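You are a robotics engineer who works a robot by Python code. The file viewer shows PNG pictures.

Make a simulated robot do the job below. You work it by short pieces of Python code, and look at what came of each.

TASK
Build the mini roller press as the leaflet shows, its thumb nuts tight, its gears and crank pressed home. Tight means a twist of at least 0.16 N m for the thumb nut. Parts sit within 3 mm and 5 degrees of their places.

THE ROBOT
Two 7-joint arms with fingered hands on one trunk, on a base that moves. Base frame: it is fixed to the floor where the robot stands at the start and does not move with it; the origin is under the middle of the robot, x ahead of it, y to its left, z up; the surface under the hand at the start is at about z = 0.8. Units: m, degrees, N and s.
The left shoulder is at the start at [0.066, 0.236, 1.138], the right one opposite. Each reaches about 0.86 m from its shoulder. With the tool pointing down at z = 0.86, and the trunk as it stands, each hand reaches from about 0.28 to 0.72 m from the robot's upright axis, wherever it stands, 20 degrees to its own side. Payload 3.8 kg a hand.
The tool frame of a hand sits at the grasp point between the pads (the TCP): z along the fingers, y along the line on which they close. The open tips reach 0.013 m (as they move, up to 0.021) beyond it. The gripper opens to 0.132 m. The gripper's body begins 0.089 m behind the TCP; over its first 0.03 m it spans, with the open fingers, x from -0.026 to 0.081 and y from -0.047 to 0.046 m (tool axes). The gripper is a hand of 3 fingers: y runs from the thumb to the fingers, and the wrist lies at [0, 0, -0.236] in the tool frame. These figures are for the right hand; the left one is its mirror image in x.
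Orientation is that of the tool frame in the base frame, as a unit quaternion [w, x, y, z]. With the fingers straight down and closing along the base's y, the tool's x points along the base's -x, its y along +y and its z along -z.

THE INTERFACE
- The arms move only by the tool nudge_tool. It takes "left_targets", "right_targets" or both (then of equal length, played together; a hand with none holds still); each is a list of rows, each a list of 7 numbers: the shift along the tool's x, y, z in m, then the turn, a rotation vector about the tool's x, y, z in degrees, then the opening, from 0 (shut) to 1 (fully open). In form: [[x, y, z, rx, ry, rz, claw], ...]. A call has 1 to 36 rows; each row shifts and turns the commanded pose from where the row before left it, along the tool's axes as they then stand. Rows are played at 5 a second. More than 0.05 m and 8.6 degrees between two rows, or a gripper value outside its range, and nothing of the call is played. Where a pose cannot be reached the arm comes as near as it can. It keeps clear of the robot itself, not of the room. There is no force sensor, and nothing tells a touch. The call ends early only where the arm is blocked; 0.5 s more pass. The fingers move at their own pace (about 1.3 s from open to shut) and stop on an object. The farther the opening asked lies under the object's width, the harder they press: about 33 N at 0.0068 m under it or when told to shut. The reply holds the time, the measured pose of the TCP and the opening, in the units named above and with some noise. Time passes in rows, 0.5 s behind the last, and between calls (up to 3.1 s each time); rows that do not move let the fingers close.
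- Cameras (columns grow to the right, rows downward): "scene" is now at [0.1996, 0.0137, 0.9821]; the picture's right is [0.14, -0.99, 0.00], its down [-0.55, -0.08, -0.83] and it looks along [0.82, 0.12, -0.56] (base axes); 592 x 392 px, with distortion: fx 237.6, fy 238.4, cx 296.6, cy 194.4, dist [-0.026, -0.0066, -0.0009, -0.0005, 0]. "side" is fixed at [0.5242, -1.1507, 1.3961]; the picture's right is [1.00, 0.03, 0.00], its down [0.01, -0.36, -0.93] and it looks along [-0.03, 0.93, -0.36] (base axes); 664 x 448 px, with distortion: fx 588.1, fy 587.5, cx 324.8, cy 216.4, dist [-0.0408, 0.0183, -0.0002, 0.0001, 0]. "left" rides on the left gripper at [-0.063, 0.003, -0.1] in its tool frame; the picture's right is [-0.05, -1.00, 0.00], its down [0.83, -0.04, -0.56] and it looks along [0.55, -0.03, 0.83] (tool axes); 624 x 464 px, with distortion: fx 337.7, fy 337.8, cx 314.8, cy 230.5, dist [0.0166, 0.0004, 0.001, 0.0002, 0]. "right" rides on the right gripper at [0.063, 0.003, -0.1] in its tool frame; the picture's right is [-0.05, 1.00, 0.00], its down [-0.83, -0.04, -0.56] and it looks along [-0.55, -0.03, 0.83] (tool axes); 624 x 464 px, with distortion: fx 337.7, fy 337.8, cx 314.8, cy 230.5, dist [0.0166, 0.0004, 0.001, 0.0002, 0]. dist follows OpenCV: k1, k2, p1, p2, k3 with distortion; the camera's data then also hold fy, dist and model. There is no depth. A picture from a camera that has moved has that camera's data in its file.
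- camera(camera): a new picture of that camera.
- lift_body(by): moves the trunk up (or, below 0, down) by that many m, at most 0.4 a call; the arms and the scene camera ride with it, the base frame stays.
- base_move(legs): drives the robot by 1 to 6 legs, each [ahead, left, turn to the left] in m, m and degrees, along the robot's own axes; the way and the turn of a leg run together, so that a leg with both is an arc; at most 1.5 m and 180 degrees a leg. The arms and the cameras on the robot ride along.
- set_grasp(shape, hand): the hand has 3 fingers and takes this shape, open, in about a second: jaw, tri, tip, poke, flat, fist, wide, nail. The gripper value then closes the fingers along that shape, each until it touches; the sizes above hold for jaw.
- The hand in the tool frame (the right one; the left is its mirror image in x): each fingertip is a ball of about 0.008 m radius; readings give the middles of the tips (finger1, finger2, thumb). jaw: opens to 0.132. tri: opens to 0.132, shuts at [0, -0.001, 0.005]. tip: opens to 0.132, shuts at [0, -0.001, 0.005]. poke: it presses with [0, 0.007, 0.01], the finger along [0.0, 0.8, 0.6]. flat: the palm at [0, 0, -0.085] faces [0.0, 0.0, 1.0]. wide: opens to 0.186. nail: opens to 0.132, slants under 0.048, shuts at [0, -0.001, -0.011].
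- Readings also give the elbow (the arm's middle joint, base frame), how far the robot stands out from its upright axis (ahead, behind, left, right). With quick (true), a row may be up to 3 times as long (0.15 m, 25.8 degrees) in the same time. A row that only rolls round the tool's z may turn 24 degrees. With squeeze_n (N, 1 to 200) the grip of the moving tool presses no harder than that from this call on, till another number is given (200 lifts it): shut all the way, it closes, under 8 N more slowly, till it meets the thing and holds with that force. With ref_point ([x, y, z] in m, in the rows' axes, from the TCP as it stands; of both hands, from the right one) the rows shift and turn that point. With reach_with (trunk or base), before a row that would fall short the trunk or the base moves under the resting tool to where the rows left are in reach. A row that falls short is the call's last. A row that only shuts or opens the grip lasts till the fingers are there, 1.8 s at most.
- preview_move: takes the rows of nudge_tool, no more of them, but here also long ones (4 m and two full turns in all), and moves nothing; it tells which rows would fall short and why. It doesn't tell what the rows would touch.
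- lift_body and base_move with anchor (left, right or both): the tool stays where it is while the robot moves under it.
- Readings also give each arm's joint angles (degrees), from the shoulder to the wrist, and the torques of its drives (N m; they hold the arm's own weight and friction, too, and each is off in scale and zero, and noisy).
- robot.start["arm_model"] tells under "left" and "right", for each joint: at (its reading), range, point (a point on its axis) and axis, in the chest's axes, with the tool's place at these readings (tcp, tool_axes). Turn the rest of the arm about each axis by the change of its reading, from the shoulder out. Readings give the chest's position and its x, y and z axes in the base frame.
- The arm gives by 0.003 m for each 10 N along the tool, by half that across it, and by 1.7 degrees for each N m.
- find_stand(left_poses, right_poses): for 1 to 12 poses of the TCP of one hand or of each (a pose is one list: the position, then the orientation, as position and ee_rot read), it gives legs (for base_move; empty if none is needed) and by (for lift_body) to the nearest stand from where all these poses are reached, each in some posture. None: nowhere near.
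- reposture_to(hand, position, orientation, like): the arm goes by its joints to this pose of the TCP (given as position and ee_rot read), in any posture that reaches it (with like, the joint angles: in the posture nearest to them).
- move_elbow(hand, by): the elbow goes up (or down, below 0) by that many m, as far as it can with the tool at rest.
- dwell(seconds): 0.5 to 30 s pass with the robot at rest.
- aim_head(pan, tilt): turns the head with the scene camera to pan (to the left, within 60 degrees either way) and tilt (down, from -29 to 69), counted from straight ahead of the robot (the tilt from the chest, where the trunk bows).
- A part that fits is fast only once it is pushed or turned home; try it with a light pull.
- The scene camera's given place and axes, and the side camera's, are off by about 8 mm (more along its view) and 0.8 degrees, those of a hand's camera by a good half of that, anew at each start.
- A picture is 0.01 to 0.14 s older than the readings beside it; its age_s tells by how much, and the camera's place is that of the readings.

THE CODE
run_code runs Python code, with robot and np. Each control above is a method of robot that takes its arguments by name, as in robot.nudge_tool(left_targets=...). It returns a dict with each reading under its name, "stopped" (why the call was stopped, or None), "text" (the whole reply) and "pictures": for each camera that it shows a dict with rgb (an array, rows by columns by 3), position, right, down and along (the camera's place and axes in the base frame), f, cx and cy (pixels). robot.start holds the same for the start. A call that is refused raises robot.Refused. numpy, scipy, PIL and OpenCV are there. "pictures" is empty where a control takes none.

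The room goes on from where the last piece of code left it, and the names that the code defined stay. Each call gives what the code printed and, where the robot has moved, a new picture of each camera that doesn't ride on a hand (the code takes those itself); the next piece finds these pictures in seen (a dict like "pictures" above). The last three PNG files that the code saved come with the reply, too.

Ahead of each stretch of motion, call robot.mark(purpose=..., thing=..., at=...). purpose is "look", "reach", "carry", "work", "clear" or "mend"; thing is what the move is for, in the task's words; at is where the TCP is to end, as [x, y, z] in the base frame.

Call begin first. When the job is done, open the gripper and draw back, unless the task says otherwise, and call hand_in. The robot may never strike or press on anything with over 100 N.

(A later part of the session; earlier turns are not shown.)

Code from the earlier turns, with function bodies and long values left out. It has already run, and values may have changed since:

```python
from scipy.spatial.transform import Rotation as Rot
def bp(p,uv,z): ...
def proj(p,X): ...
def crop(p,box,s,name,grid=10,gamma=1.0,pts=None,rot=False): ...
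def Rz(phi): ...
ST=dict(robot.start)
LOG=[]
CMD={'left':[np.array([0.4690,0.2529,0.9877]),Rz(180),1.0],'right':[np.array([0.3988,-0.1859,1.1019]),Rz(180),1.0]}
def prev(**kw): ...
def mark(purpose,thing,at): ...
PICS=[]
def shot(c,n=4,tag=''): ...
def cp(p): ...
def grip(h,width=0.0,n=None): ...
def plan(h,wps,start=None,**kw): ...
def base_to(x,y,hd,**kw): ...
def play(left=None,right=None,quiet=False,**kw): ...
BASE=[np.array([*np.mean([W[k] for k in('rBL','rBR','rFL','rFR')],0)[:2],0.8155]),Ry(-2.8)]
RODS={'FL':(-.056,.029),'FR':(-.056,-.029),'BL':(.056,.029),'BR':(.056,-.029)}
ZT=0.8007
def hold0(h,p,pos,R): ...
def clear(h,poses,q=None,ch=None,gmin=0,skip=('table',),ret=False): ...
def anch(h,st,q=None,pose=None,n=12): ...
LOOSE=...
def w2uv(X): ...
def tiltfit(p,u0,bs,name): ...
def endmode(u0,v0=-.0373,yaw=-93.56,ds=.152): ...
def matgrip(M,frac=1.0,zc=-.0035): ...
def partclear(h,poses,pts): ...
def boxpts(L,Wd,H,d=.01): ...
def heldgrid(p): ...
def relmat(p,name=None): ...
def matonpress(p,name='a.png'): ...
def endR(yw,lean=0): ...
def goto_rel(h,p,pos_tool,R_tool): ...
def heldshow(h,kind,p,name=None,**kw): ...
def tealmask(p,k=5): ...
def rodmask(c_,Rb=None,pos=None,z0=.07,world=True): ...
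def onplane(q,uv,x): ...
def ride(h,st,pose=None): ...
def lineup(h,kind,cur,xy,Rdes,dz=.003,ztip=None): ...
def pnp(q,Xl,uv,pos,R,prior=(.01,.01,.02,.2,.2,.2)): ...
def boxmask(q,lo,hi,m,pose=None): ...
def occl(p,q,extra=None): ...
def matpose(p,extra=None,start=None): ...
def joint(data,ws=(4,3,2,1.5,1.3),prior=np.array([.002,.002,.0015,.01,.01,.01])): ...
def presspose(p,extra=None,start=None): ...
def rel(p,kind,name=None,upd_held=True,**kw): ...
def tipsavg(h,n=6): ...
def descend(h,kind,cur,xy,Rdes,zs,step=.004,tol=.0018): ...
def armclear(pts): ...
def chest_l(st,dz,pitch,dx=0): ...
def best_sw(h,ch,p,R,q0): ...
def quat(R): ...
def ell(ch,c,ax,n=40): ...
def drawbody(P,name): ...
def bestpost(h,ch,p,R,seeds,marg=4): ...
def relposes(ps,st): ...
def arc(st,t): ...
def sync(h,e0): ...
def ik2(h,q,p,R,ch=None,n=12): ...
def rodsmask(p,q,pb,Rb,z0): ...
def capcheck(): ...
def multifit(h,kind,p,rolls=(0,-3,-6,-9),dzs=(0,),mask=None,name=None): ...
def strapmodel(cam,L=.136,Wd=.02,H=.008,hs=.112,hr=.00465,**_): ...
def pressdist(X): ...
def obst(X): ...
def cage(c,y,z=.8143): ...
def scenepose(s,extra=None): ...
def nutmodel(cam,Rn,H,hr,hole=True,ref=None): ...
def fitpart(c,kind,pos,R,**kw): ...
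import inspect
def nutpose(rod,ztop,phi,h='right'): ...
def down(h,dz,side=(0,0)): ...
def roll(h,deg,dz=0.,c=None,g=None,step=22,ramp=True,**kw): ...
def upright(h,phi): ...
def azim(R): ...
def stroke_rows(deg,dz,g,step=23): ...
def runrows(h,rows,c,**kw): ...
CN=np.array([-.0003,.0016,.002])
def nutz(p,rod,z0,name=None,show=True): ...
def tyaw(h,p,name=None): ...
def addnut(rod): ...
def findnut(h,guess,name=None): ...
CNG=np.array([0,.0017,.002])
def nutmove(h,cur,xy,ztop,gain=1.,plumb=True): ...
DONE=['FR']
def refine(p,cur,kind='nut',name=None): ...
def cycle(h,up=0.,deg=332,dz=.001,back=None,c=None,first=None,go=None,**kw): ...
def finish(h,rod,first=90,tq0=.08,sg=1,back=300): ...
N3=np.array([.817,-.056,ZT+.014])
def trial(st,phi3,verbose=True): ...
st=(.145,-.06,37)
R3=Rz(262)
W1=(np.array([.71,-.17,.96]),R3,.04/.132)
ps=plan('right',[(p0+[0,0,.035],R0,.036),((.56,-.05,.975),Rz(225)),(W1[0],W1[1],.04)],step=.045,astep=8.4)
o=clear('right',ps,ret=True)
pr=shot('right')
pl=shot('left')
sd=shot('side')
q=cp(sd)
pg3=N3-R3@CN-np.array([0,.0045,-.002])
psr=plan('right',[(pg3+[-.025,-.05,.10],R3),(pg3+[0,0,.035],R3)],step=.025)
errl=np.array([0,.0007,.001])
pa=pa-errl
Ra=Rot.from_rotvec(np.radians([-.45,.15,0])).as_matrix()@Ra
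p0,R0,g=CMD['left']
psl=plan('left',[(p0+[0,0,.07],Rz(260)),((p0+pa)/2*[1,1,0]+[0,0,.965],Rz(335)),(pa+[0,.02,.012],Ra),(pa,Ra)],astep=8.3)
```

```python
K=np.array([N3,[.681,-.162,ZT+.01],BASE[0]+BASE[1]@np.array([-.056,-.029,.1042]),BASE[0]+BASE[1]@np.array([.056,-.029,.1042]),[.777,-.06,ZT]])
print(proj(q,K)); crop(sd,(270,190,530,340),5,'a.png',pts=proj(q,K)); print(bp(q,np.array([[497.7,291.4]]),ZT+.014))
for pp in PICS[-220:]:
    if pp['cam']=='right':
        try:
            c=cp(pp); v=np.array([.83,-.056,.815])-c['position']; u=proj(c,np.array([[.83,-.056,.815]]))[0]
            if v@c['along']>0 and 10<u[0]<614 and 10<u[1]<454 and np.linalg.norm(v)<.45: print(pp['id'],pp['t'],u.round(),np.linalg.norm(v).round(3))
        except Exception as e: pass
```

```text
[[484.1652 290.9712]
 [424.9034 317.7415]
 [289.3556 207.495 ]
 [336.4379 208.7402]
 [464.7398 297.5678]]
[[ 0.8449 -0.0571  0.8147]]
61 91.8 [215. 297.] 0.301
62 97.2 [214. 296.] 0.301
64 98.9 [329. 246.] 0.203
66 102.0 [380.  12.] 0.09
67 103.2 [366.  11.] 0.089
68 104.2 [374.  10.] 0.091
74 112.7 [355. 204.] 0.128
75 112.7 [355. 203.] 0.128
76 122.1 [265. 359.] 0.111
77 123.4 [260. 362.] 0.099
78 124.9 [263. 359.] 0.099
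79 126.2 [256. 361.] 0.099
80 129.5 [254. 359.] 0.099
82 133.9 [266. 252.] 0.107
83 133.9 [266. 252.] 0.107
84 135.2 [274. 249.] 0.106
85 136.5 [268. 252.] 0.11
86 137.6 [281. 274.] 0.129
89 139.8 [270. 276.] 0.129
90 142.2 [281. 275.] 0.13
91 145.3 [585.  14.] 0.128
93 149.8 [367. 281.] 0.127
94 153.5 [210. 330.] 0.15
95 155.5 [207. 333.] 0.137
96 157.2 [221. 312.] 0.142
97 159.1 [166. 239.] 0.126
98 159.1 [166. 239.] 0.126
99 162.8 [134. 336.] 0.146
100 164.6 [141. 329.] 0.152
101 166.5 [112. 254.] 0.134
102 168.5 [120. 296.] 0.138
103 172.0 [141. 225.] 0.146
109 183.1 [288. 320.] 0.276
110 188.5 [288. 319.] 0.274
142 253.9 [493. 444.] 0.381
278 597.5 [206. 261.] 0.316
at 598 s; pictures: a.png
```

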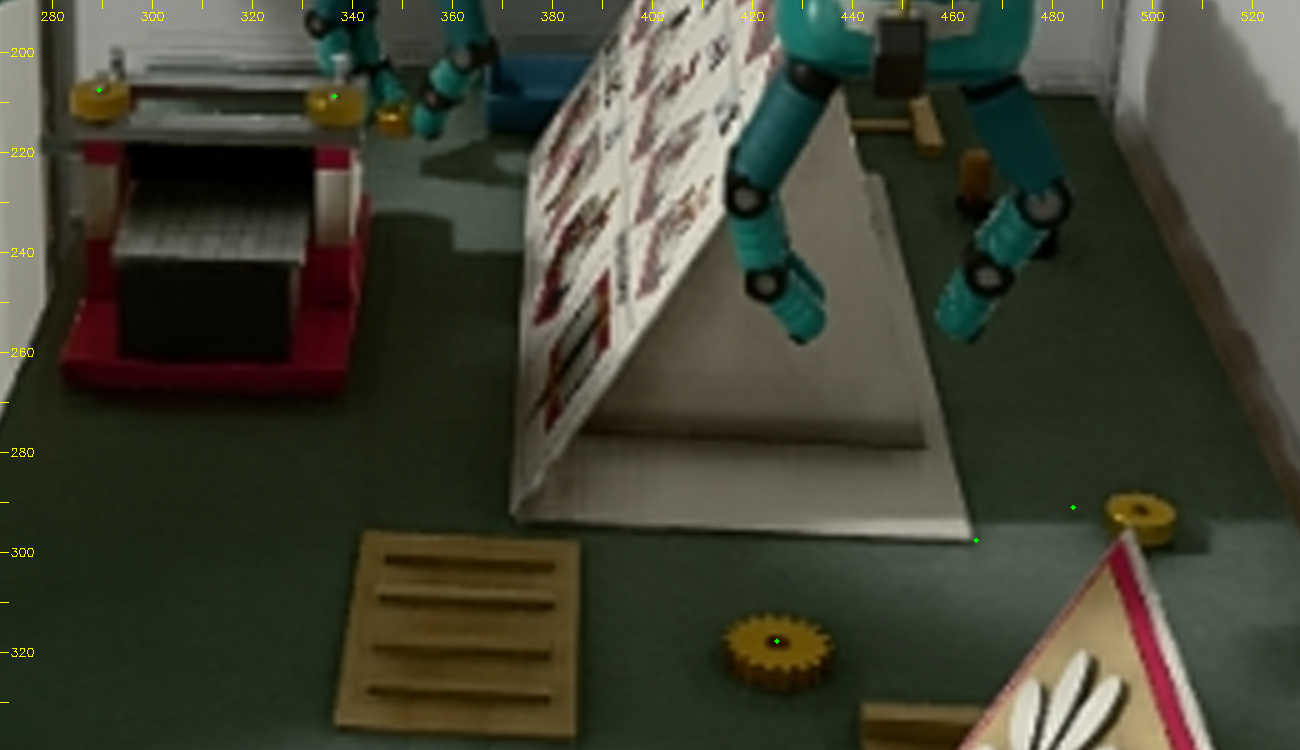

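```python
N3=np.array([.845,-.057,ZT+.014])
for phi in(190,205,220,235,250):
    R3=Rz(phi); pg3=N3-R3@CN
    psr=plan('right',[(pg3+[-.03,-.06,.10],R3),(pg3+[0,0,.035],R3),(pg3,R3)],step=.025); print(phi,end=' '); clear('right',psr)
```

```text
190 right n 17 ikerr 0.0002 q end [ 77.  73. -63.  74.  89. -80. -44.] elbow [ 0.656 -0.285  1.105] {'hand-leaflet': (39, 6), 'hand-backwall': (28, 15), 'hand-lplate': (44, 16), 'arm-leaflet': (39, 16), 'arm-backwall': (36, 14)}
205 right n 15 ikerr 0.0002 q end [ 77.  73. -63.  74.  89. -80. -59.] elbow [ 0.656 -0.284  1.105] {'hand-leaflet': (40, 5), 'hand-backwall': (30, 13), 'hand-lplate': (36, 14), 'arm-leaflet': (39, 14), 'arm-backwall': (35, 12)}
220 right n 13 ikerr 0.0002 q end [ 77.  72. -63.  74.  89. -80. -74.] elbow [ 0.656 -0.284  1.104] {'hand-leaflet': (41, 4), 'hand-backwall': (28, 11), 'hand-lplate': (30, 12), 'arm-leaflet': (39, 12), 'arm-backwall': (35, 10)}
235 right n 13 ikerr 0.0002 q end [ 77.  72. -62.  74.  88. -80. -89.] elbow [ 0.656 -0.284  1.104] {'hand-leaflet': (43, 4), 'hand-backwall': (19, 11), 'hand-lplate': (27, 12), 'arm-leaflet': (39, 12), 'arm-backwall': (35, 10)}
250 right n 13 ikerr 0.0002 q end [  77.   72.  -62.   73.   88.  -80. -104.] elbow [ 0.656 -0.283  1.103] {'hand-leaflet': (43, 2), 'hand-backwall': (14, 11), 'hand-lplate': (26, 12), 'arm-leaflet': (39, 12), 'arm-backwall': (34, 10)}
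at 598 s; pictures: none, as the robot has not moved
```

```python
R3=Rz(222); pg3=N3-R3@CN-np.array([0,.0045,-.002])
psr=plan('right',[(pg3+[-.03,-.06,.10],R3),(pg3+[0,0,.032],R3)],step=.018); clear('right',psr)
mark('carry','thumb nut',nutpose('BL',.109,28,'left')[0])
play(right=psr,left=psl)
pr,n3,Rn3=findnut('right',N3,'a.png')
p=shot('left'); cur=rel(p,'nut','b.png'); cur2=refine(p,cur)
```

```text
right n 15 ikerr 0.0002 q end [ 79.  75. -62.  76.  90. -84. -76.] elbow [ 0.655 -0.291  1.12 ] {'hand-leaflet': (44, 5), 'hand-backwall': (27, 14), 'arm-backwall': (35, 14)}
left t 602.3 pos [0.504  0.2051 0.9452] err mm [-1.  -0.3 -0.8] rot err [ 0.56 -0.12  0.02] w 0.0169 q [105.3, 36.5, -66.6, 98.4, -88.4, 96.4, 165.5] elb [0.2824, 0.402, 1.1491] tq [14.89, 5.26, 7.25, 0.46, -0.05, -0.04, -0.28]
right t 602.3 pos [ 0.845  -0.0585  0.8484] err mm [-0.8  4.4 -2.3] rot err [ 0.15 -0.07  0.05] w 0.0405 q [79.6, 74.2, -61.9, 75.1, 89.7, -83.4, -75.8] elb [0.6549, -0.2872, 1.1178] tq [12.21, 11.67, 4.92, 0.75, -0.19, 0.01, 0.04]
right nut [ 0.845  -0.0567  0.8147] [-5.34 -0.08  0.05] inl 0.89 n 105
held [0.57 2.11 2.51] [119.07  -0.3    0.14] inl 0.81
base [0.447  0.1791 0.8153] [-2.81  0.05  0.14] med 0.15 n 127 | part top [ 55.6   28.04 126.11] bottom [ 55.54  28.05 112.11] [150.    -0.25   0.11]
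refined [0.4471 0.1792 0.8156] [-2.79  0.04  0.11] inl 0.91 n 46 part top [ 55.51  27.79 125.75]
at 602 s; pictures: scene, side, a.png, b.png
```

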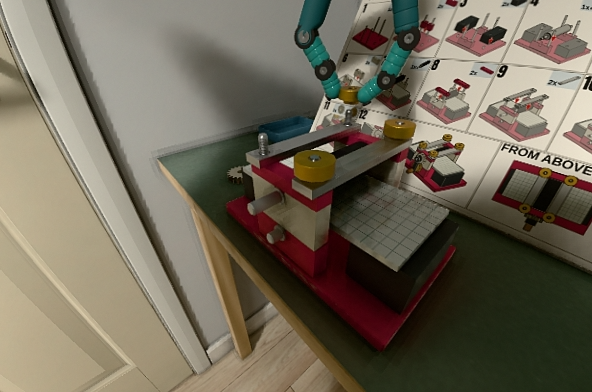

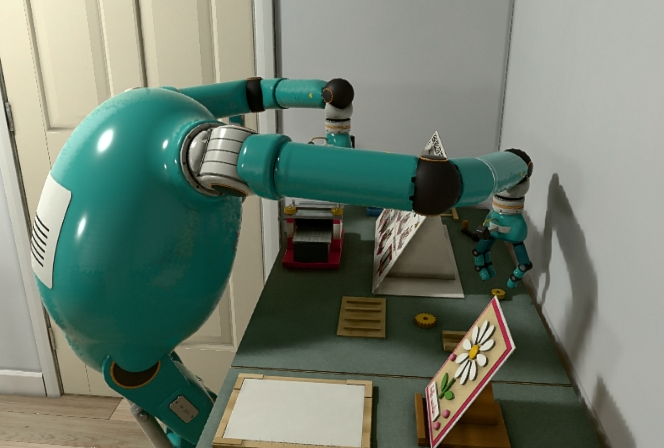

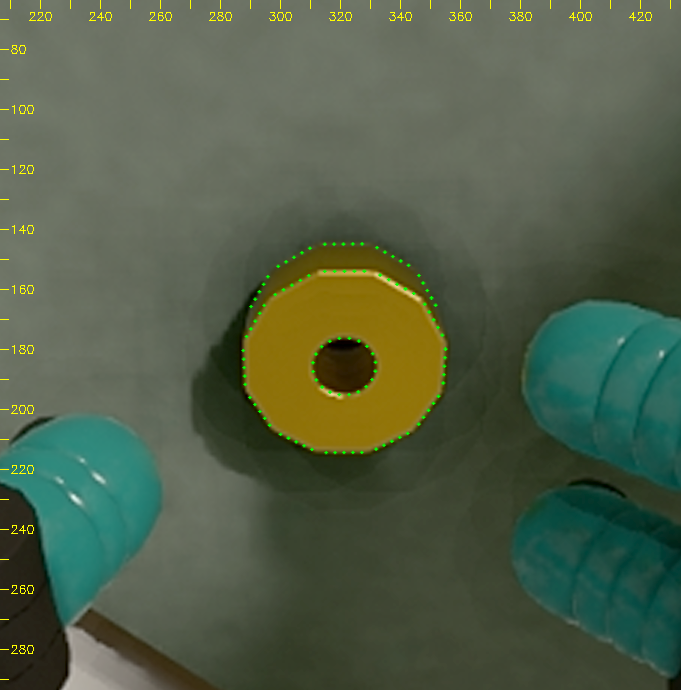

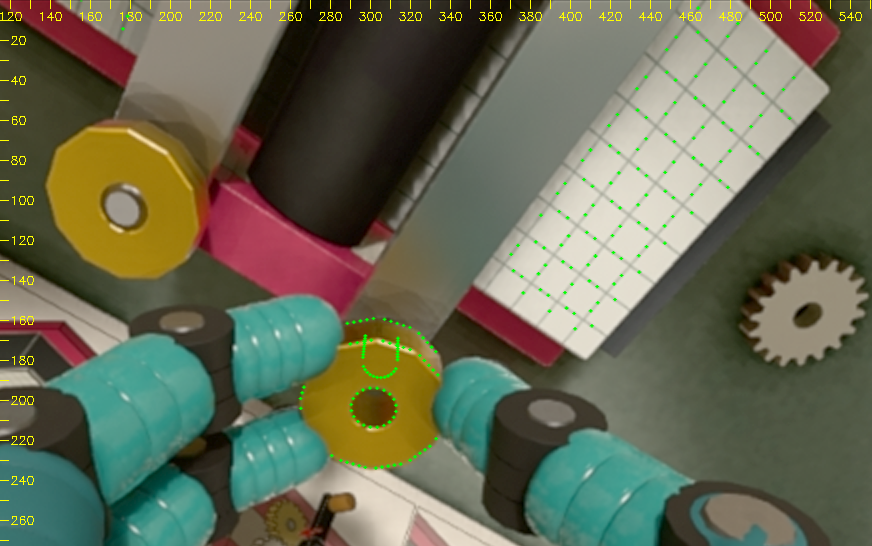

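```python
xy=np.array(RODS['BL']); cur=(cur[0]/2+cur2[0]/2,cur[1],cur[2],cur[3])
pa,Ra=nutmove('left',cur,xy,.1052+.014+.0015,gain=.8)
a=goto_rel('right',pr,n3-R3@CNG,R3)
play(right=plan('right',[(a[0],a[1],.034)],step=.012),left=plan('left',[(pa,Ra)],step=.003))
pr=shot('right'); hold0('right',pr,n3,Rn3); heldshow('right','nut',pr,'b.png',mask=tealmask(pr))
p=shot('left'); cur=rel(p,'nut','a.png'); cur2=refine(p,cur)
s=shot('scene'); crop(s,(310,65,390,135),10,'c.png',gamma=.8);
```

```text
left t 603.8 pos [0.5051 0.206  0.9395] err mm [-0.3 -0.2 -1.3] rot err [ 0.67 -0.09  0.02] w 0.0172 q [104.8, 36.5, -67.0, 98.4, -88.9, 96.0, 165.2] elb [0.2834, 0.4012, 1.146] tq [15.49, 5.06, 7.21, 0.32, -0.02, 0.12, -0.23]
right t 603.8 pos [ 0.8469 -0.0567  0.8159] err mm [-0.2  6.1 -2.4] rot err [ 0.2  -0.21  0.03] w 0.0353 q [77.1, 72.0, -62.3, 72.9, 88.3, -80.3, -76.7] elb [0.6544, -0.2825, 1.0992] tq [12.06, 12.1, 4.6, 0.79, -0.24, -0.03, 0.05]
held [0.98 2.15 1.3 ] world [-6.23 -0.13  0.15] inl 0.98 tips in part [[-24.4, 6.8, -3.3], [-8.4, 24.7, -3.7], [21.0, -17.7, -2.5]]
held [0.7  2.27 2.67] [119.35  -0.82  -0.23] inl 0.77
base [0.4476 0.1785 0.8168] [-2.75  0.16 -0.28] med 0.12 n 127 | part top [ 56.12  28.25 120.4 ] bottom [ 56.01  28.48 106.41] [150.15  -0.89  -0.57]
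refined [0.4474 0.1785 0.8171] [-2.76  0.12 -0.29] inl 0.98 n 46 part top [ 56.46  28.32 120.09]
at 604 s; pictures: scene, side, b.png, a.png, c.png
```

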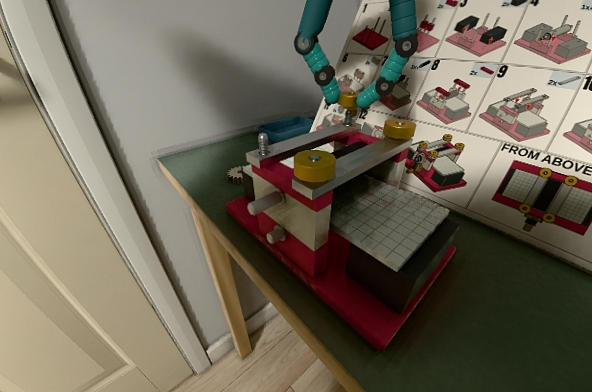

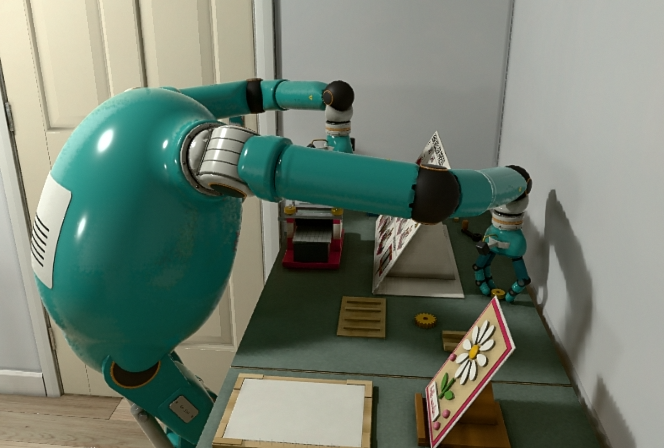

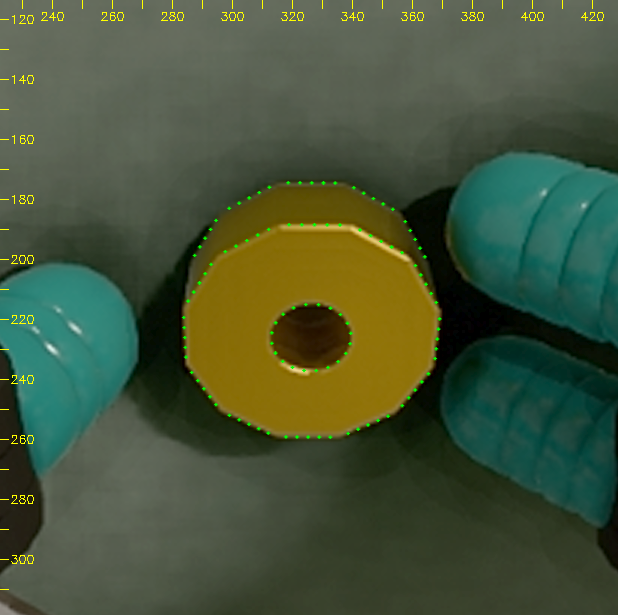

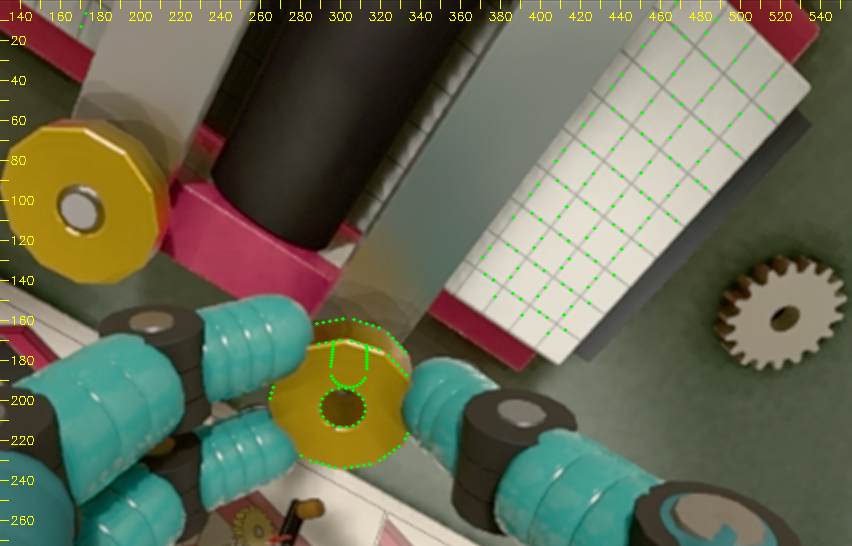

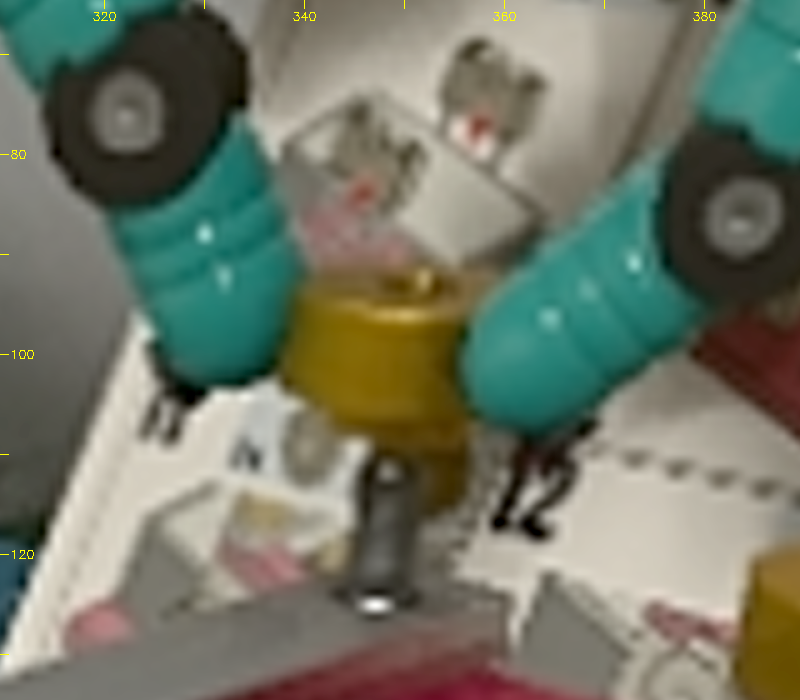

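```python
grip('right',0,12)
pL,RL,gL=CMD['left']; pR,RR,gR=CMD['right']
play(right=[(pR+[0,0,z],RR,0.) for z in(.002,.006,.014,.026)],left=[(pL+np.array([-.0001,.0004,0])*min(1,k/2+.5)-[0,0,z],RL,0.) for k,z in enumerate((.0005,.002,.0035,.005))])
pr=shot('right'); heldshow('right','nut',pr,'b.png',mask=tealmask(pr))
p=shot('left'); cur=rel(p,'nut','a.png')
```

```text
width 0.0189 tips [[0.0115, 0.0185, 0.0061], [-0.012, 0.0174, 0.0054], [-0.0004, -0.0181, 0.005]]
left t 606.1 pos [0.5045 0.2061 0.9343] err mm [-0.8 -0.5 -1.5] rot err [ 0.67 -0.09  0.02] w 0.0172 q [104.4, 36.4, -67.3, 98.4, -89.4, 95.6, 165.2] elb [0.2818, 0.4024, 1.1432] tq [15.21, 4.87, 7.17, 0.33, -0.03, 0.02, -0.23]
right t 606.1 pos [ 0.8469 -0.0562  0.8414] err mm [-0.2  6.6 -2.9] rot err [ 0.24 -0.32 -0.08] w 0.019 q [78.8, 73.4, -61.2, 74.2, 89.0, -83.1, -76.3] elb [0.6538, -0.2837, 1.1162] tq [12.47, 11.46, 4.99, 0.72, -0.21, 0.01, 0.09]
held [1.08 2.69 1.87] world [-8.02 -2.59  0.79] inl 0.96 tips in part [[-19.0, 2.2, -3.4], [-3.0, 19.4, -3.6], [15.3, -11.0, -2.6]]
held [0.71 2.26 2.76] [119.33  -1.24  -0.15] inl 0.81
base [0.4465 0.1787 0.8167] [-2.83  0.16 -0.23] med 0.11 n 129 | part top [ 56.35  28.64 115.46] bottom [ 56.14  28.9  101.47] [150.16  -1.24  -0.49]
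at 606 s; pictures: scene, side, b.png, a.png
```

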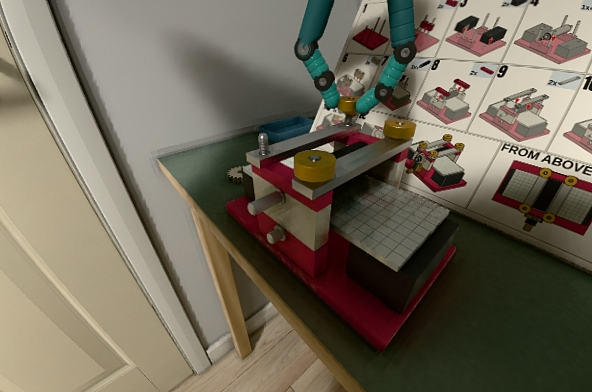

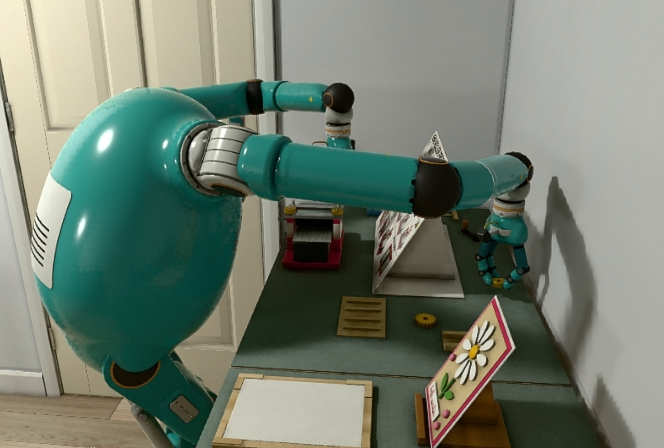

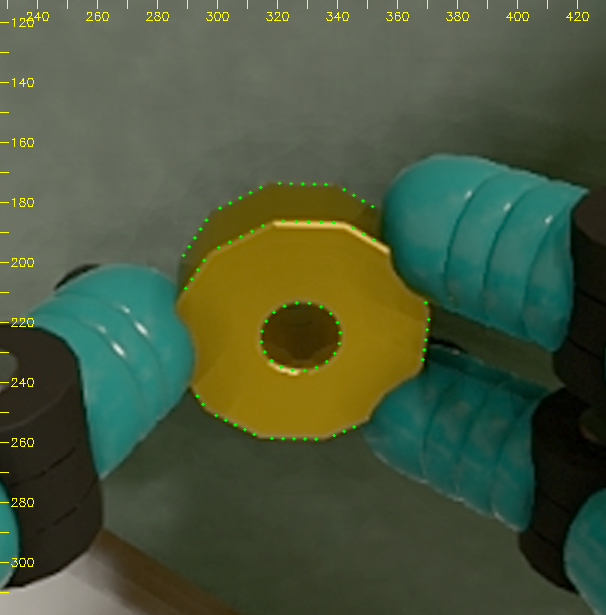

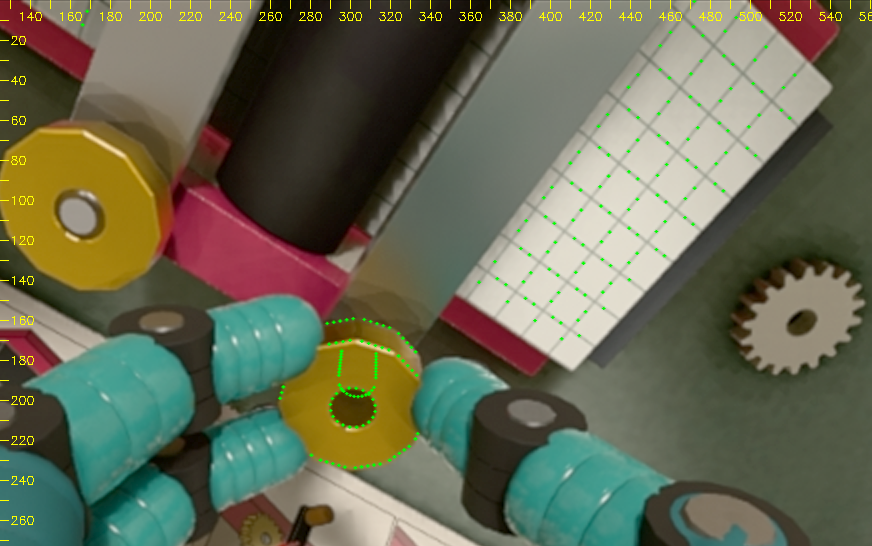

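```python
cur=down('left',.0076,(-.0001,.0001))
if abs(cur[0][2]-.1089)<.001:
    mark('work','thumb nut',CMD['left'][0]-[0,0,.004])
    CNL=np.array([.0005,.002,.002])
    runrows('left',[[0,0,.0003,0,0,4,0.]]+stroke_rows(328,.001,0.,step=20),CNL)
    p=shot('left'); top,y,ct=nutz(p,'BL',.108,'a.png')
s=shot('scene'); crop(s,(310,75,420,145),8,'c.png',gamma=.8);
```

```text
left t 607.5 pos [0.5047 0.2064 0.9273] err mm [-0.5 -0.3 -0.9] rot err [ 0.67 -0.09  0.02] w 0.0172 q [103.8, 36.3, -67.7, 98.4, -90.1, 95.0, 165.1] elb [0.2836, 0.4042, 1.1387] tq [15.17, 5.56, 7.62, 0.72, -0.19, -0.29, -0.21]
held [0.58 2.15 2.52] [118.87  -0.38   0.33] inl 0.80
base [0.4479 0.1786 0.8169] [-2.78  0.27 -0.27] med 0.11 n 130 | part top [ 56.15  29.02 108.3 ] bottom [56.08 29.07 94.3 ] [149.69  -0.34  -0.03]
left t 612.1 pos [0.5042 0.2061 0.9269] err mm [-0.4  0.2 -0. ] rot err [ 0.72 -0.17  0.31] w 0.017 q [103.6, 36.2, -67.7, 98.7, -90.3, 95.0, -166.5] elb [0.2821, 0.4019, 1.1366] tq [15.43, 5.06, 6.59, 0.11, -0.07, 0.36, -0.32]
nut top [ 55.97  29.03 107.18] yaw 27.5 in tool [0.15 2.02 1.47] inl 0.86 | press [0.4474 0.1768 0.8173] [-2.87 -0.14 -0.5 ] 71
at 613 s; pictures: scene, side, a.png, c.png
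```

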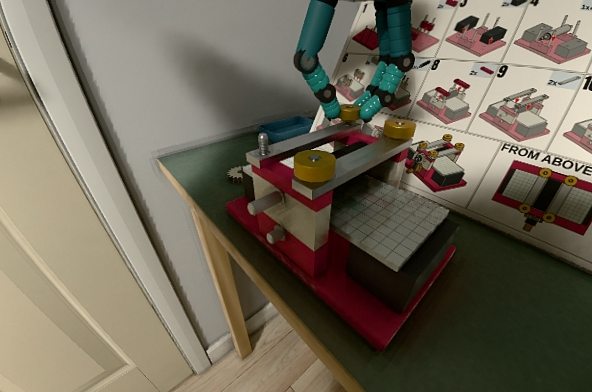

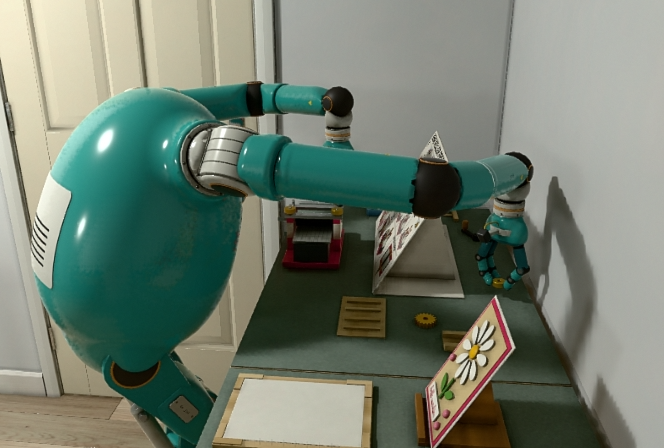

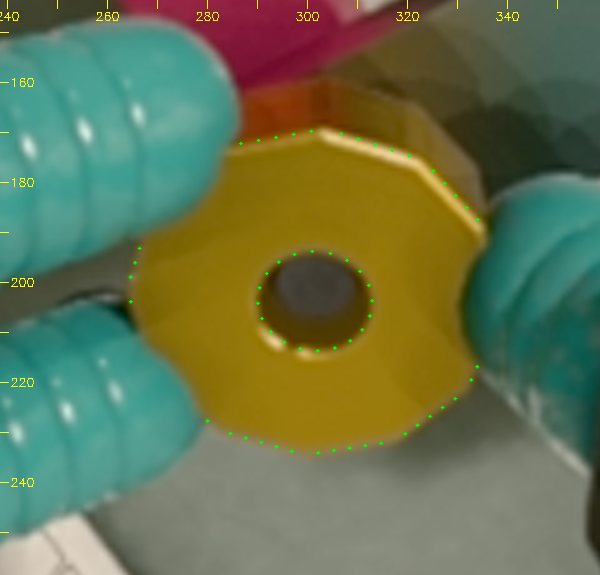

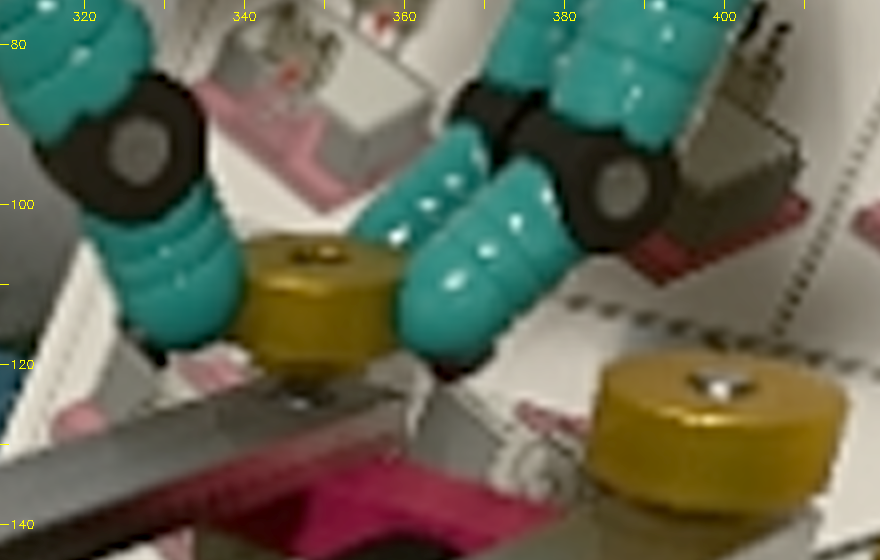

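```python
cycle('left',up=.0005,first=[[0,0,-.0006,0,0,0,0.]],go=.032/.132)
p=shot('left'); top,y,ct=nutz(p,'BL',.1062,'a.png')
if abs(top[2]-.1062)<.0008:
    cycle('left',up=float(np.clip(.002-ct[2],-.0005,.001))*.7,go=.032/.132)
    p=shot('left'); top,y,ct=nutz(p,'BL',.105,'a.png')
s=shot('scene'); crop(s,(310,75,420,145),8,'c.png',gamma=.8);
```

```text
left t 625.5 pos [0.5043 0.2057 0.9249] err mm [-0.3 -0.2 -2.1] rot err [ 0.57 -0.38  0.31] w 0.0162 q [103.4, 36.4, -67.8, 98.9, -90.4, 94.6, -166.5] elb [0.2812, 0.4051, 1.1378] tq [15.16, 5.42, 7.39, 0.3, 0.05, -0.14, -0.3]
nut top [ 55.77  29.08 105.7 ] yaw 1.7 in tool [0.43 2.48 2.77] inl 0.82 | press [0.4478 0.1771 0.8162] [-2.56  0.33 -0.32] 68
left t 635.6 pos [0.5056 0.2052 0.9222] err mm [ 1.  -0.7 -3.5] rot err [ 0.52 -0.53  0.31] w 0.0183 q [103.3, 36.4, -68.1, 99.0, -90.7, 94.2, -166.3] elb [0.2826, 0.4047, 1.1348] tq [15.21, 5.94, 7.29, 0.57, -0.32, -0.06, -0.3]
nut top [ 55.89  29.05 104.63] yaw 2.2 in tool [-0.01  2.06  0.67] inl 0.93 | press [0.4477 0.1765 0.8175] [-2.76 -0.1  -0.6 ] 61
at 637 s; pictures: scene, side, a.png, c.png
```

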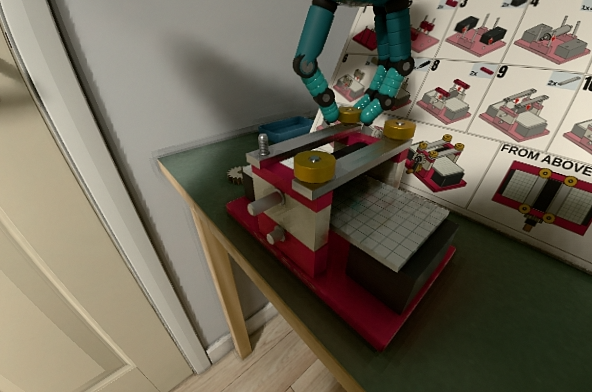

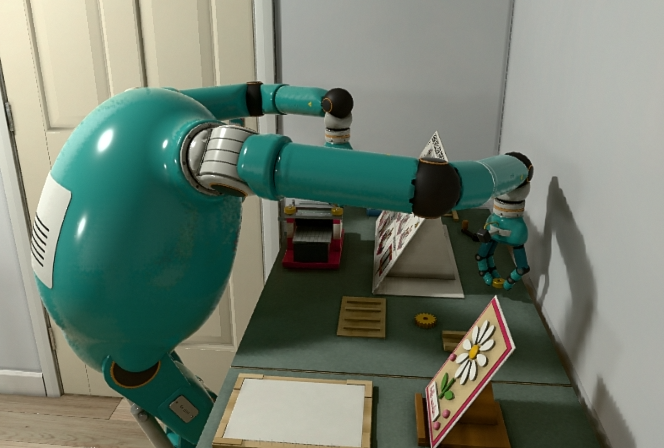

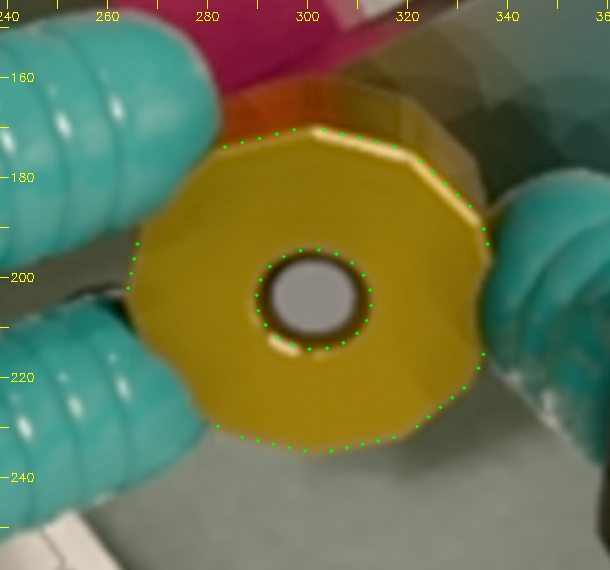

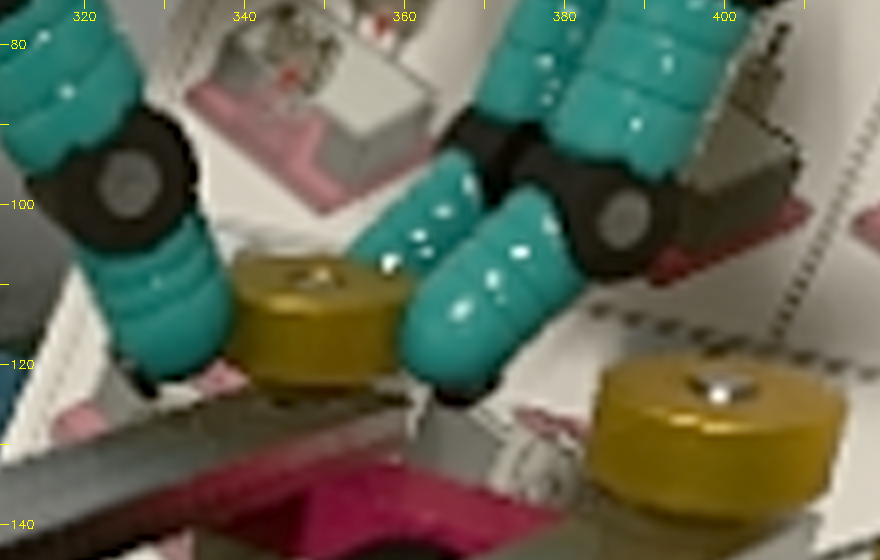

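```python
GL=.032/.132
cycle('left',up=.0012,deg=275,back=332,dz=.0007,go=GL,squeeze_n=14); p=shot('left'); y0=tyaw('left',p,'a.png'); nutz(p,'BL',.104)
if ST['left_joint torques'][6]>-.37:
    runrows('left',stroke_rows(57,.0001,0.,step=15),CNL); p=shot('left'); y0=tyaw('left',p,'a.png'); nutz(p,'BL',.104)
```

```text
left t 648.6 pos [0.5055 0.2037 0.9246] err mm [ 0.6 -0.3 -1.6] rot err [ 0.56 -0.12  0.16] w 0.0165 q [103.4, 36.0, -68.1, 98.7, -90.5, 94.5, -109.5] elb [0.2812, 0.4043, 1.1368] tq [14.41, 6.67, 6.73, 0.53, -0.08, 0.94, -0.24]
  in tool [0.38 2.13 2.38] yaw 29.7 inl 0.96 tips [[-12.5, 15.8, 4.9], [12.3, 18.5, 4.6], [0.1, -17.1, 4.4]] tq7 -0.24
nut top [ 56.02  29.05 104.23] yaw 24.7 in tool [0.36 2.13 2.36] inl 0.96 | press [0.449  0.1774 0.8164] [-2.75 -0.34 -0.3 ] 115
left t 651.3 pos [0.5051 0.2062 0.922 ] err mm [ 0.5  0.3 -4.1] rot err [ 0.51 -0.28  0.21] w 0.0166 q [103.3, 36.3, -68.1, 98.8, -90.5, 94.3, -166.7] elb [0.2813, 0.4042, 1.1352] tq [15.28, 5.88, 7.33, 0.58, -0.23, 0.08, -0.3]
  in tool [0.21 2.   1.94] yaw 28.9 inl 0.85 tips [[-12.5, 15.8, 4.9], [12.3, 18.5, 4.6], [0.1, -17.1, 4.4]] tq7 -0.3
nut top [ 55.71  29.11 104.14] yaw 26.2 in tool [0.49 2.08 2.41] inl 0.91 | press [0.4473 0.1774 0.8167] [-2.66  0.26 -0.15] 66
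at 652 s; pictures: scene, side, a.png
```

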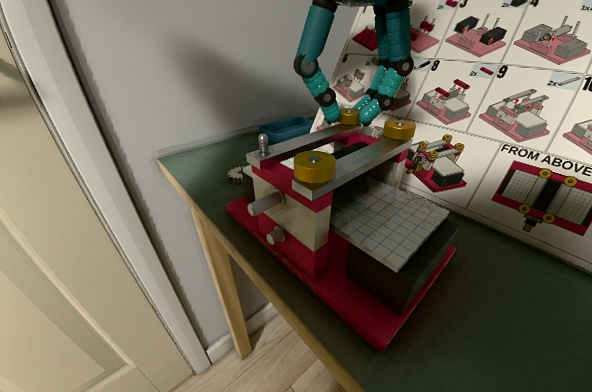

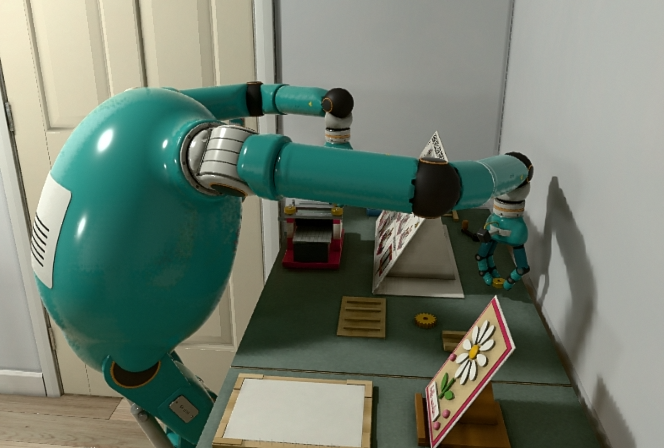

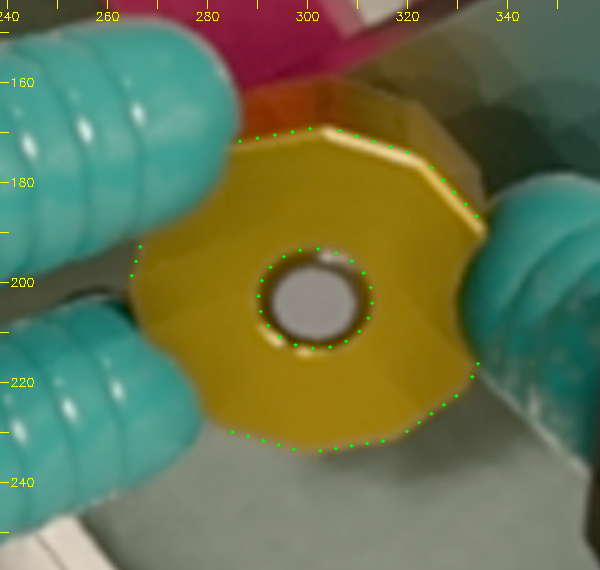

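```python
def finish(h,rod,first=90,tq0=.08,sg=1,back=240,up=0.,go=None):
    c=CN if h=='right' else CNL; tq=lambda: sg*(ST[h+'_joint torques'][6]-tq0)
    cycle(h,up=up,deg=first,dz=.0002,back=back,squeeze_n=16,go=go); y0=tyaw(h,shot(h)); done=first
    while tq()<.13 and done<back-60:
        runrows(h,stroke_rows(36,.0001,0.,step=12),c); done+=36; y1=tyaw(h,shot(h),'a.png')
        if abs((y1-y0+15)%30-15)>5: break
        y0=y1
    print('turned',done,'net torque %.2f'%tq()); return done
finish('left','BL',first=80,tq0=-.26,sg=-1,back=250,up=-.0004,go=GL)
```

```text
left t 661.2 pos [0.5091 0.2049 0.9228] err mm [ 0.7  0.7 -2.7] rot err [ 0.61 -0.23  0.26] w 0.0189 q [103.2, 35.6, -67.7, 97.9, -91.0, 94.7, 3.3] elb [0.2832, 0.4005, 1.1371] tq [15.85, 5.97, 8.0, 0.16, -0.2, 0.54, -0.34]
  in tool [0.26 1.98 2.52] yaw 25.8 inl 0.76 tips [[-11.4, 18.1, 5.2], [12.1, 17.4, 4.9], [-0.6, -17.4, 4.4]] tq7 -0.34
left t 663.0 pos [0.5076 0.2034 0.9227] err mm [ 0.2  0.1 -2.7] rot err [ 0.32 -0.03  0.55] w 0.0187 q [103.2, 35.5, -67.7, 97.9, -90.6, 94.7, -32.3] elb [0.2806, 0.4008, 1.1347] tq [16.94, 6.62, 8.32, 0.3, -0.66, 0.01, -0.38]
  in tool [0.07 2.2  2.79] yaw 11.4 inl 0.60 tips [[-11.8, 17.3, 5.5], [11.6, 15.5, 4.7], [0.1, -16.8, 4.2]] tq7 -0.38
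turned 116 net torque 0.12
at 663 s; pictures: scene, side, a.png
```

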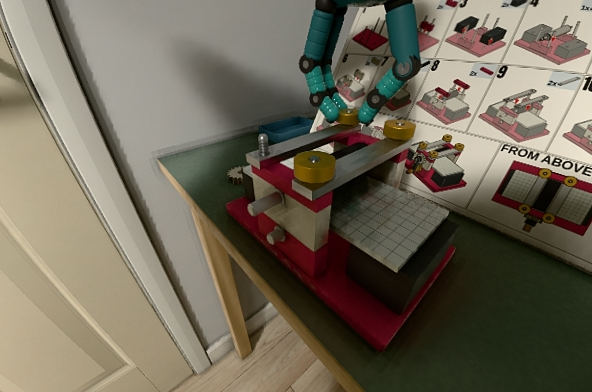

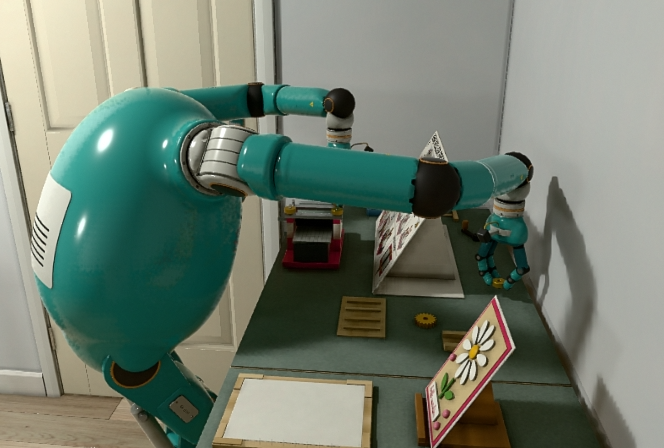

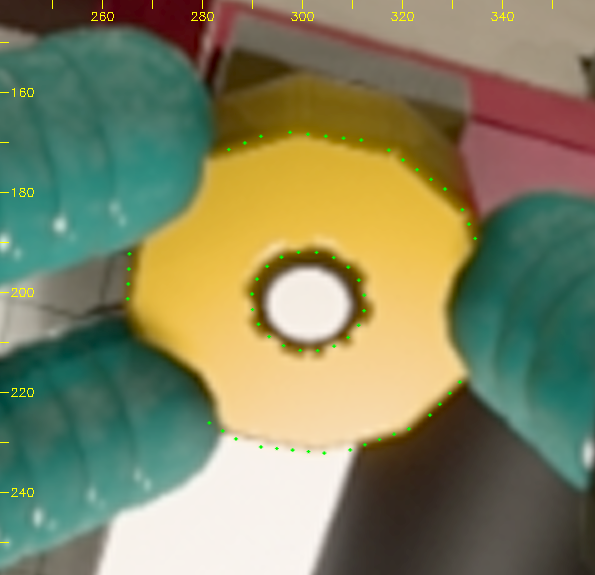

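```python
runrows('left',[[0,0,0,0,0,0,0.]]+stroke_rows(18,.0004,0.,step=4),CNL,squeeze_n=28); p=shot('left'); y1=tyaw('left',p,'a.png'); nutz(p,'BL',.104);
print([ (l['left_joint angles'][6],l['left_joint torques'][6]) for l in LOG[-40:] if 'left_joint torques' in l])
```

```text
left t 668.2 pos [0.506  0.2031 0.9218] err mm [-0.8 -0.  -3.2] rot err [ 0.33 -0.1   0.66] w 0.0187 q [103.1, 35.7, -67.7, 98.2, -90.6, 94.6, -50.2] elb [0.2839, 0.4013, 1.1349] tq [17.15, 6.58, 8.6, -0.16, -1.16, -0.17, -0.67]
  in tool [-0.39  2.35  2.71] yaw 11.5 inl 0.68 tips [[-11.8, 17.3, 5.5], [12.1, 14.3, 3.8], [-0.2, -15.4, 3.7]] tq7 -0.67
nut top [ 56.03  29.14 104.16] yaw 7.3 in tool [-1.17  2.1   1.7 ] inl 0.66 | press [0.4514 0.1775 0.8177] [-2.95 -0.26  0.14] 45
[(-16.2, -0.2), (-16.2, -0.25), (-16.2, -0.26), (-16.3, -0.2), (-16.2, -0.23), (-16.2, -0.23), (-16.2, -0.24), (-16.2, -0.21), (-10.9, -0.25), (-11.9, -0.23), (-11.9, -0.24), (-11.6, -0.2), (-11.6, -0.25), (-11.6, -0.24), (-11.7, -0.24), (-11.7, -0.24), (-11.8, -0.23), (-11.7, -0.26), (-11.7, -0.22), (-11.8, -0.22), (-11.7, -0.24), (-11.7, -0.23), (-11.7, -0.24), (-11.7, -0.24), (-11.7, -0.22), (-11.7, -0.23), (-18.6, -0.22), (165.5, -0.28), (165.2, -0.23), (165.2, -0.25), (165.2, -0.23), (165.1, -0.21), (-166.5, -0.32), (-166.5, -0.3), (-166.3, -0.3), (-109.5, -0.24), (-166.7, -0.3), (3.3, -0.34), (-32.3, -0.38), (-50.2, -0.67)]
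at 668 s; pictures: scene, side, a.png
```

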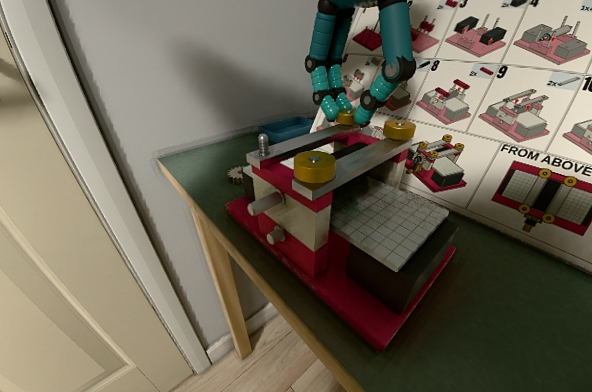

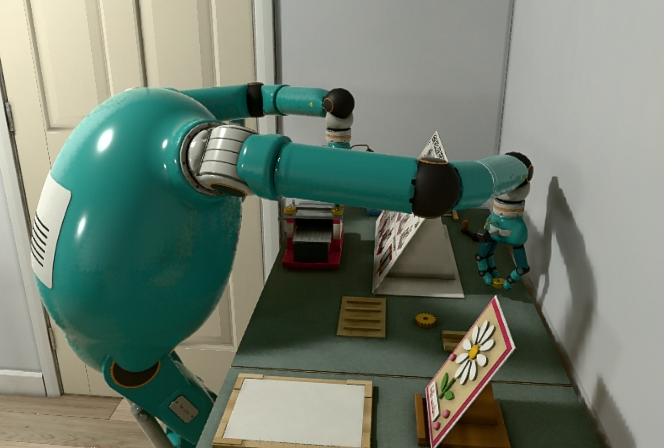

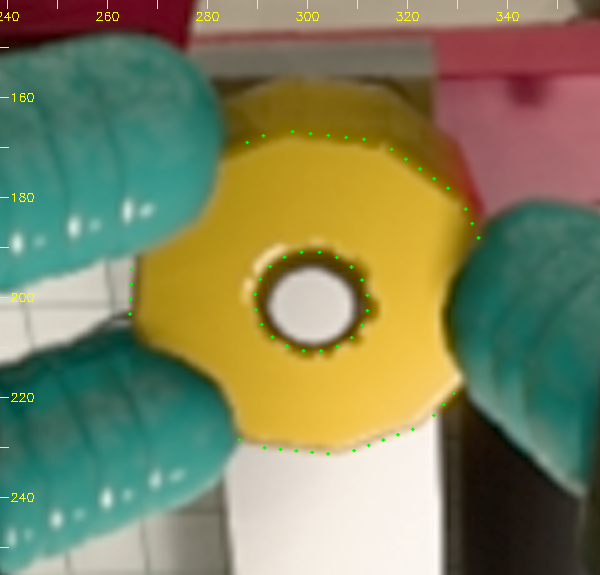

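```python
addnut('BL'); DONE.append('BL')
GW=np.array([.454,.3575,ZT+.010]); GB=np.array([.681,-.162,ZT+.010]); CG=np.array([0,.001,.003])
p0,R0,g=CMD['left']; print(azim(R0))
for phi in(100,120,140,160,180,200,220,240,260):
    R=Rz(phi); pg=GW-R@CG
    ps=plan('left',[(p0+[0,0,.035],R0,.036),((.505,.37,.96),R,.05),(pg+[0,0,.05],R),(pg,R)]); print(phi,end=' '); clear('left',ps[4:])
pR,RR,gR=CMD['right']
for phi in(25,35):
    pa,Ra=nutpose('FL',.1052+.014+.009,phi)
    psr=plan('right',[(pR+[-.015,-.035,.06],RR),((.72,-.17,.965),Rz(262)),((.50,-.02,.98),Rz(335)),(pa+[0.01,-.05,.02],Ra),(pa,Ra)],step=.04,astep=8.3); clear('right',psr)
```

```text
172.00001260665113
100 left n 12 ikerr 0.0001 q end [  86.   54.  -70.   99. -100.   85. -143.] elbow [0.176 0.464 1.083] {'hand-rods': (43, 0), 'hand-press': (36, 0), 'arm-leftwall': (22, 9), 'arm-lever': (-4, 11)}
120 left n 10 ikerr 0.0001 q end [  87.   54.  -70.   99.  -99.   84. -123.] elbow [0.176 0.464 1.084] {'hand-press': (32, 9), 'arm-leftwall': (22, 7), 'arm-lever': (-3, 9)}
140 left n 8 ikerr 0.0001 q end [  87.   54.  -70.   99.  -99.   84. -103.] elbow [0.177 0.464 1.085] {'hand-press': (17, 7), 'arm-leftwall': (22, 5), 'arm-lever': (-2, 7)}
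160 left n 8 ikerr 0.0001 q end [ 87.  54. -70.  99. -99.  84. -83.] elbow [0.177 0.464 1.085] {'hand-press': (8, 7), 'arm-leftwall': (23, 5), 'arm-lever': (-2, 7)}
180 left n 8 ikerr 0.0001 q end [ 87.  54. -70.  99. -99.  84. -63.] elbow [0.177 0.464 1.086] {'hand-press': (5, 7), 'arm-leftwall': (23, 5), 'arm-lever': (-1, 7)}
200 left n 8 ikerr 0.0001 q end [ 87.  54. -70.  99. -99.  84. -43.] elbow [0.178 0.464 1.086] {'hand-press': (10, 7), 'arm-leftwall': (23, 5), 'arm-lever': (-1, 7)}
220 left n 9 ikerr 0.0001 q end [ 87.  54. -71.  99. -99.  84. -23.] elbow [0.178 0.464 1.086] {'hand-press': (20, 8), 'arm-leftwall': (23, 6), 'arm-lever': (-1, 8)}
240 left n 12 ikerr 0.0001 q end [ 87.  54. -71.  99. -99.  84.  -3.] elbow [0.178 0.464 1.087] {'hand-rods': (39, 0), 'hand-press': (35, 0), 'arm-leftwall': (23, 9), 'arm-lever': (0, 11)}
260 left n 14 ikerr 0.0001 q end [ 88.  54. -71.  99. -99.  84.  17.] elbow [0.178 0.464 1.088] {'hand-rods': (31, 0), 'hand-press': (29, 0), 'arm-leftwall': (23, 11), 'arm-lever': (0, 13)}
right n 25 ikerr 0.0002 q end [ 105.   25.  -64.  105.   90. -100. -156.] elbow [ 0.594 -0.004  1.131] {'hand-leaflet': (35, 10), 'hand-backwall': (36, 0), 'hand-rods': (11, 24), 'hand-press': (25, 22), 'arm-backwall': (36, 0)}
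right n 26 ikerr 0.0002 q end [ 105.   25.  -63.  105.   90. -100. -166.] elbow [ 0.593 -0.004  1.129] {'hand-leaflet': (35, 10), 'hand-backwall': (36, 0), 'hand-rods': (11, 25), 'hand-press': (25, 23), 'arm-backwall': (36, 0)}
at 668 s; pictures: none, as the robot has not moved
```

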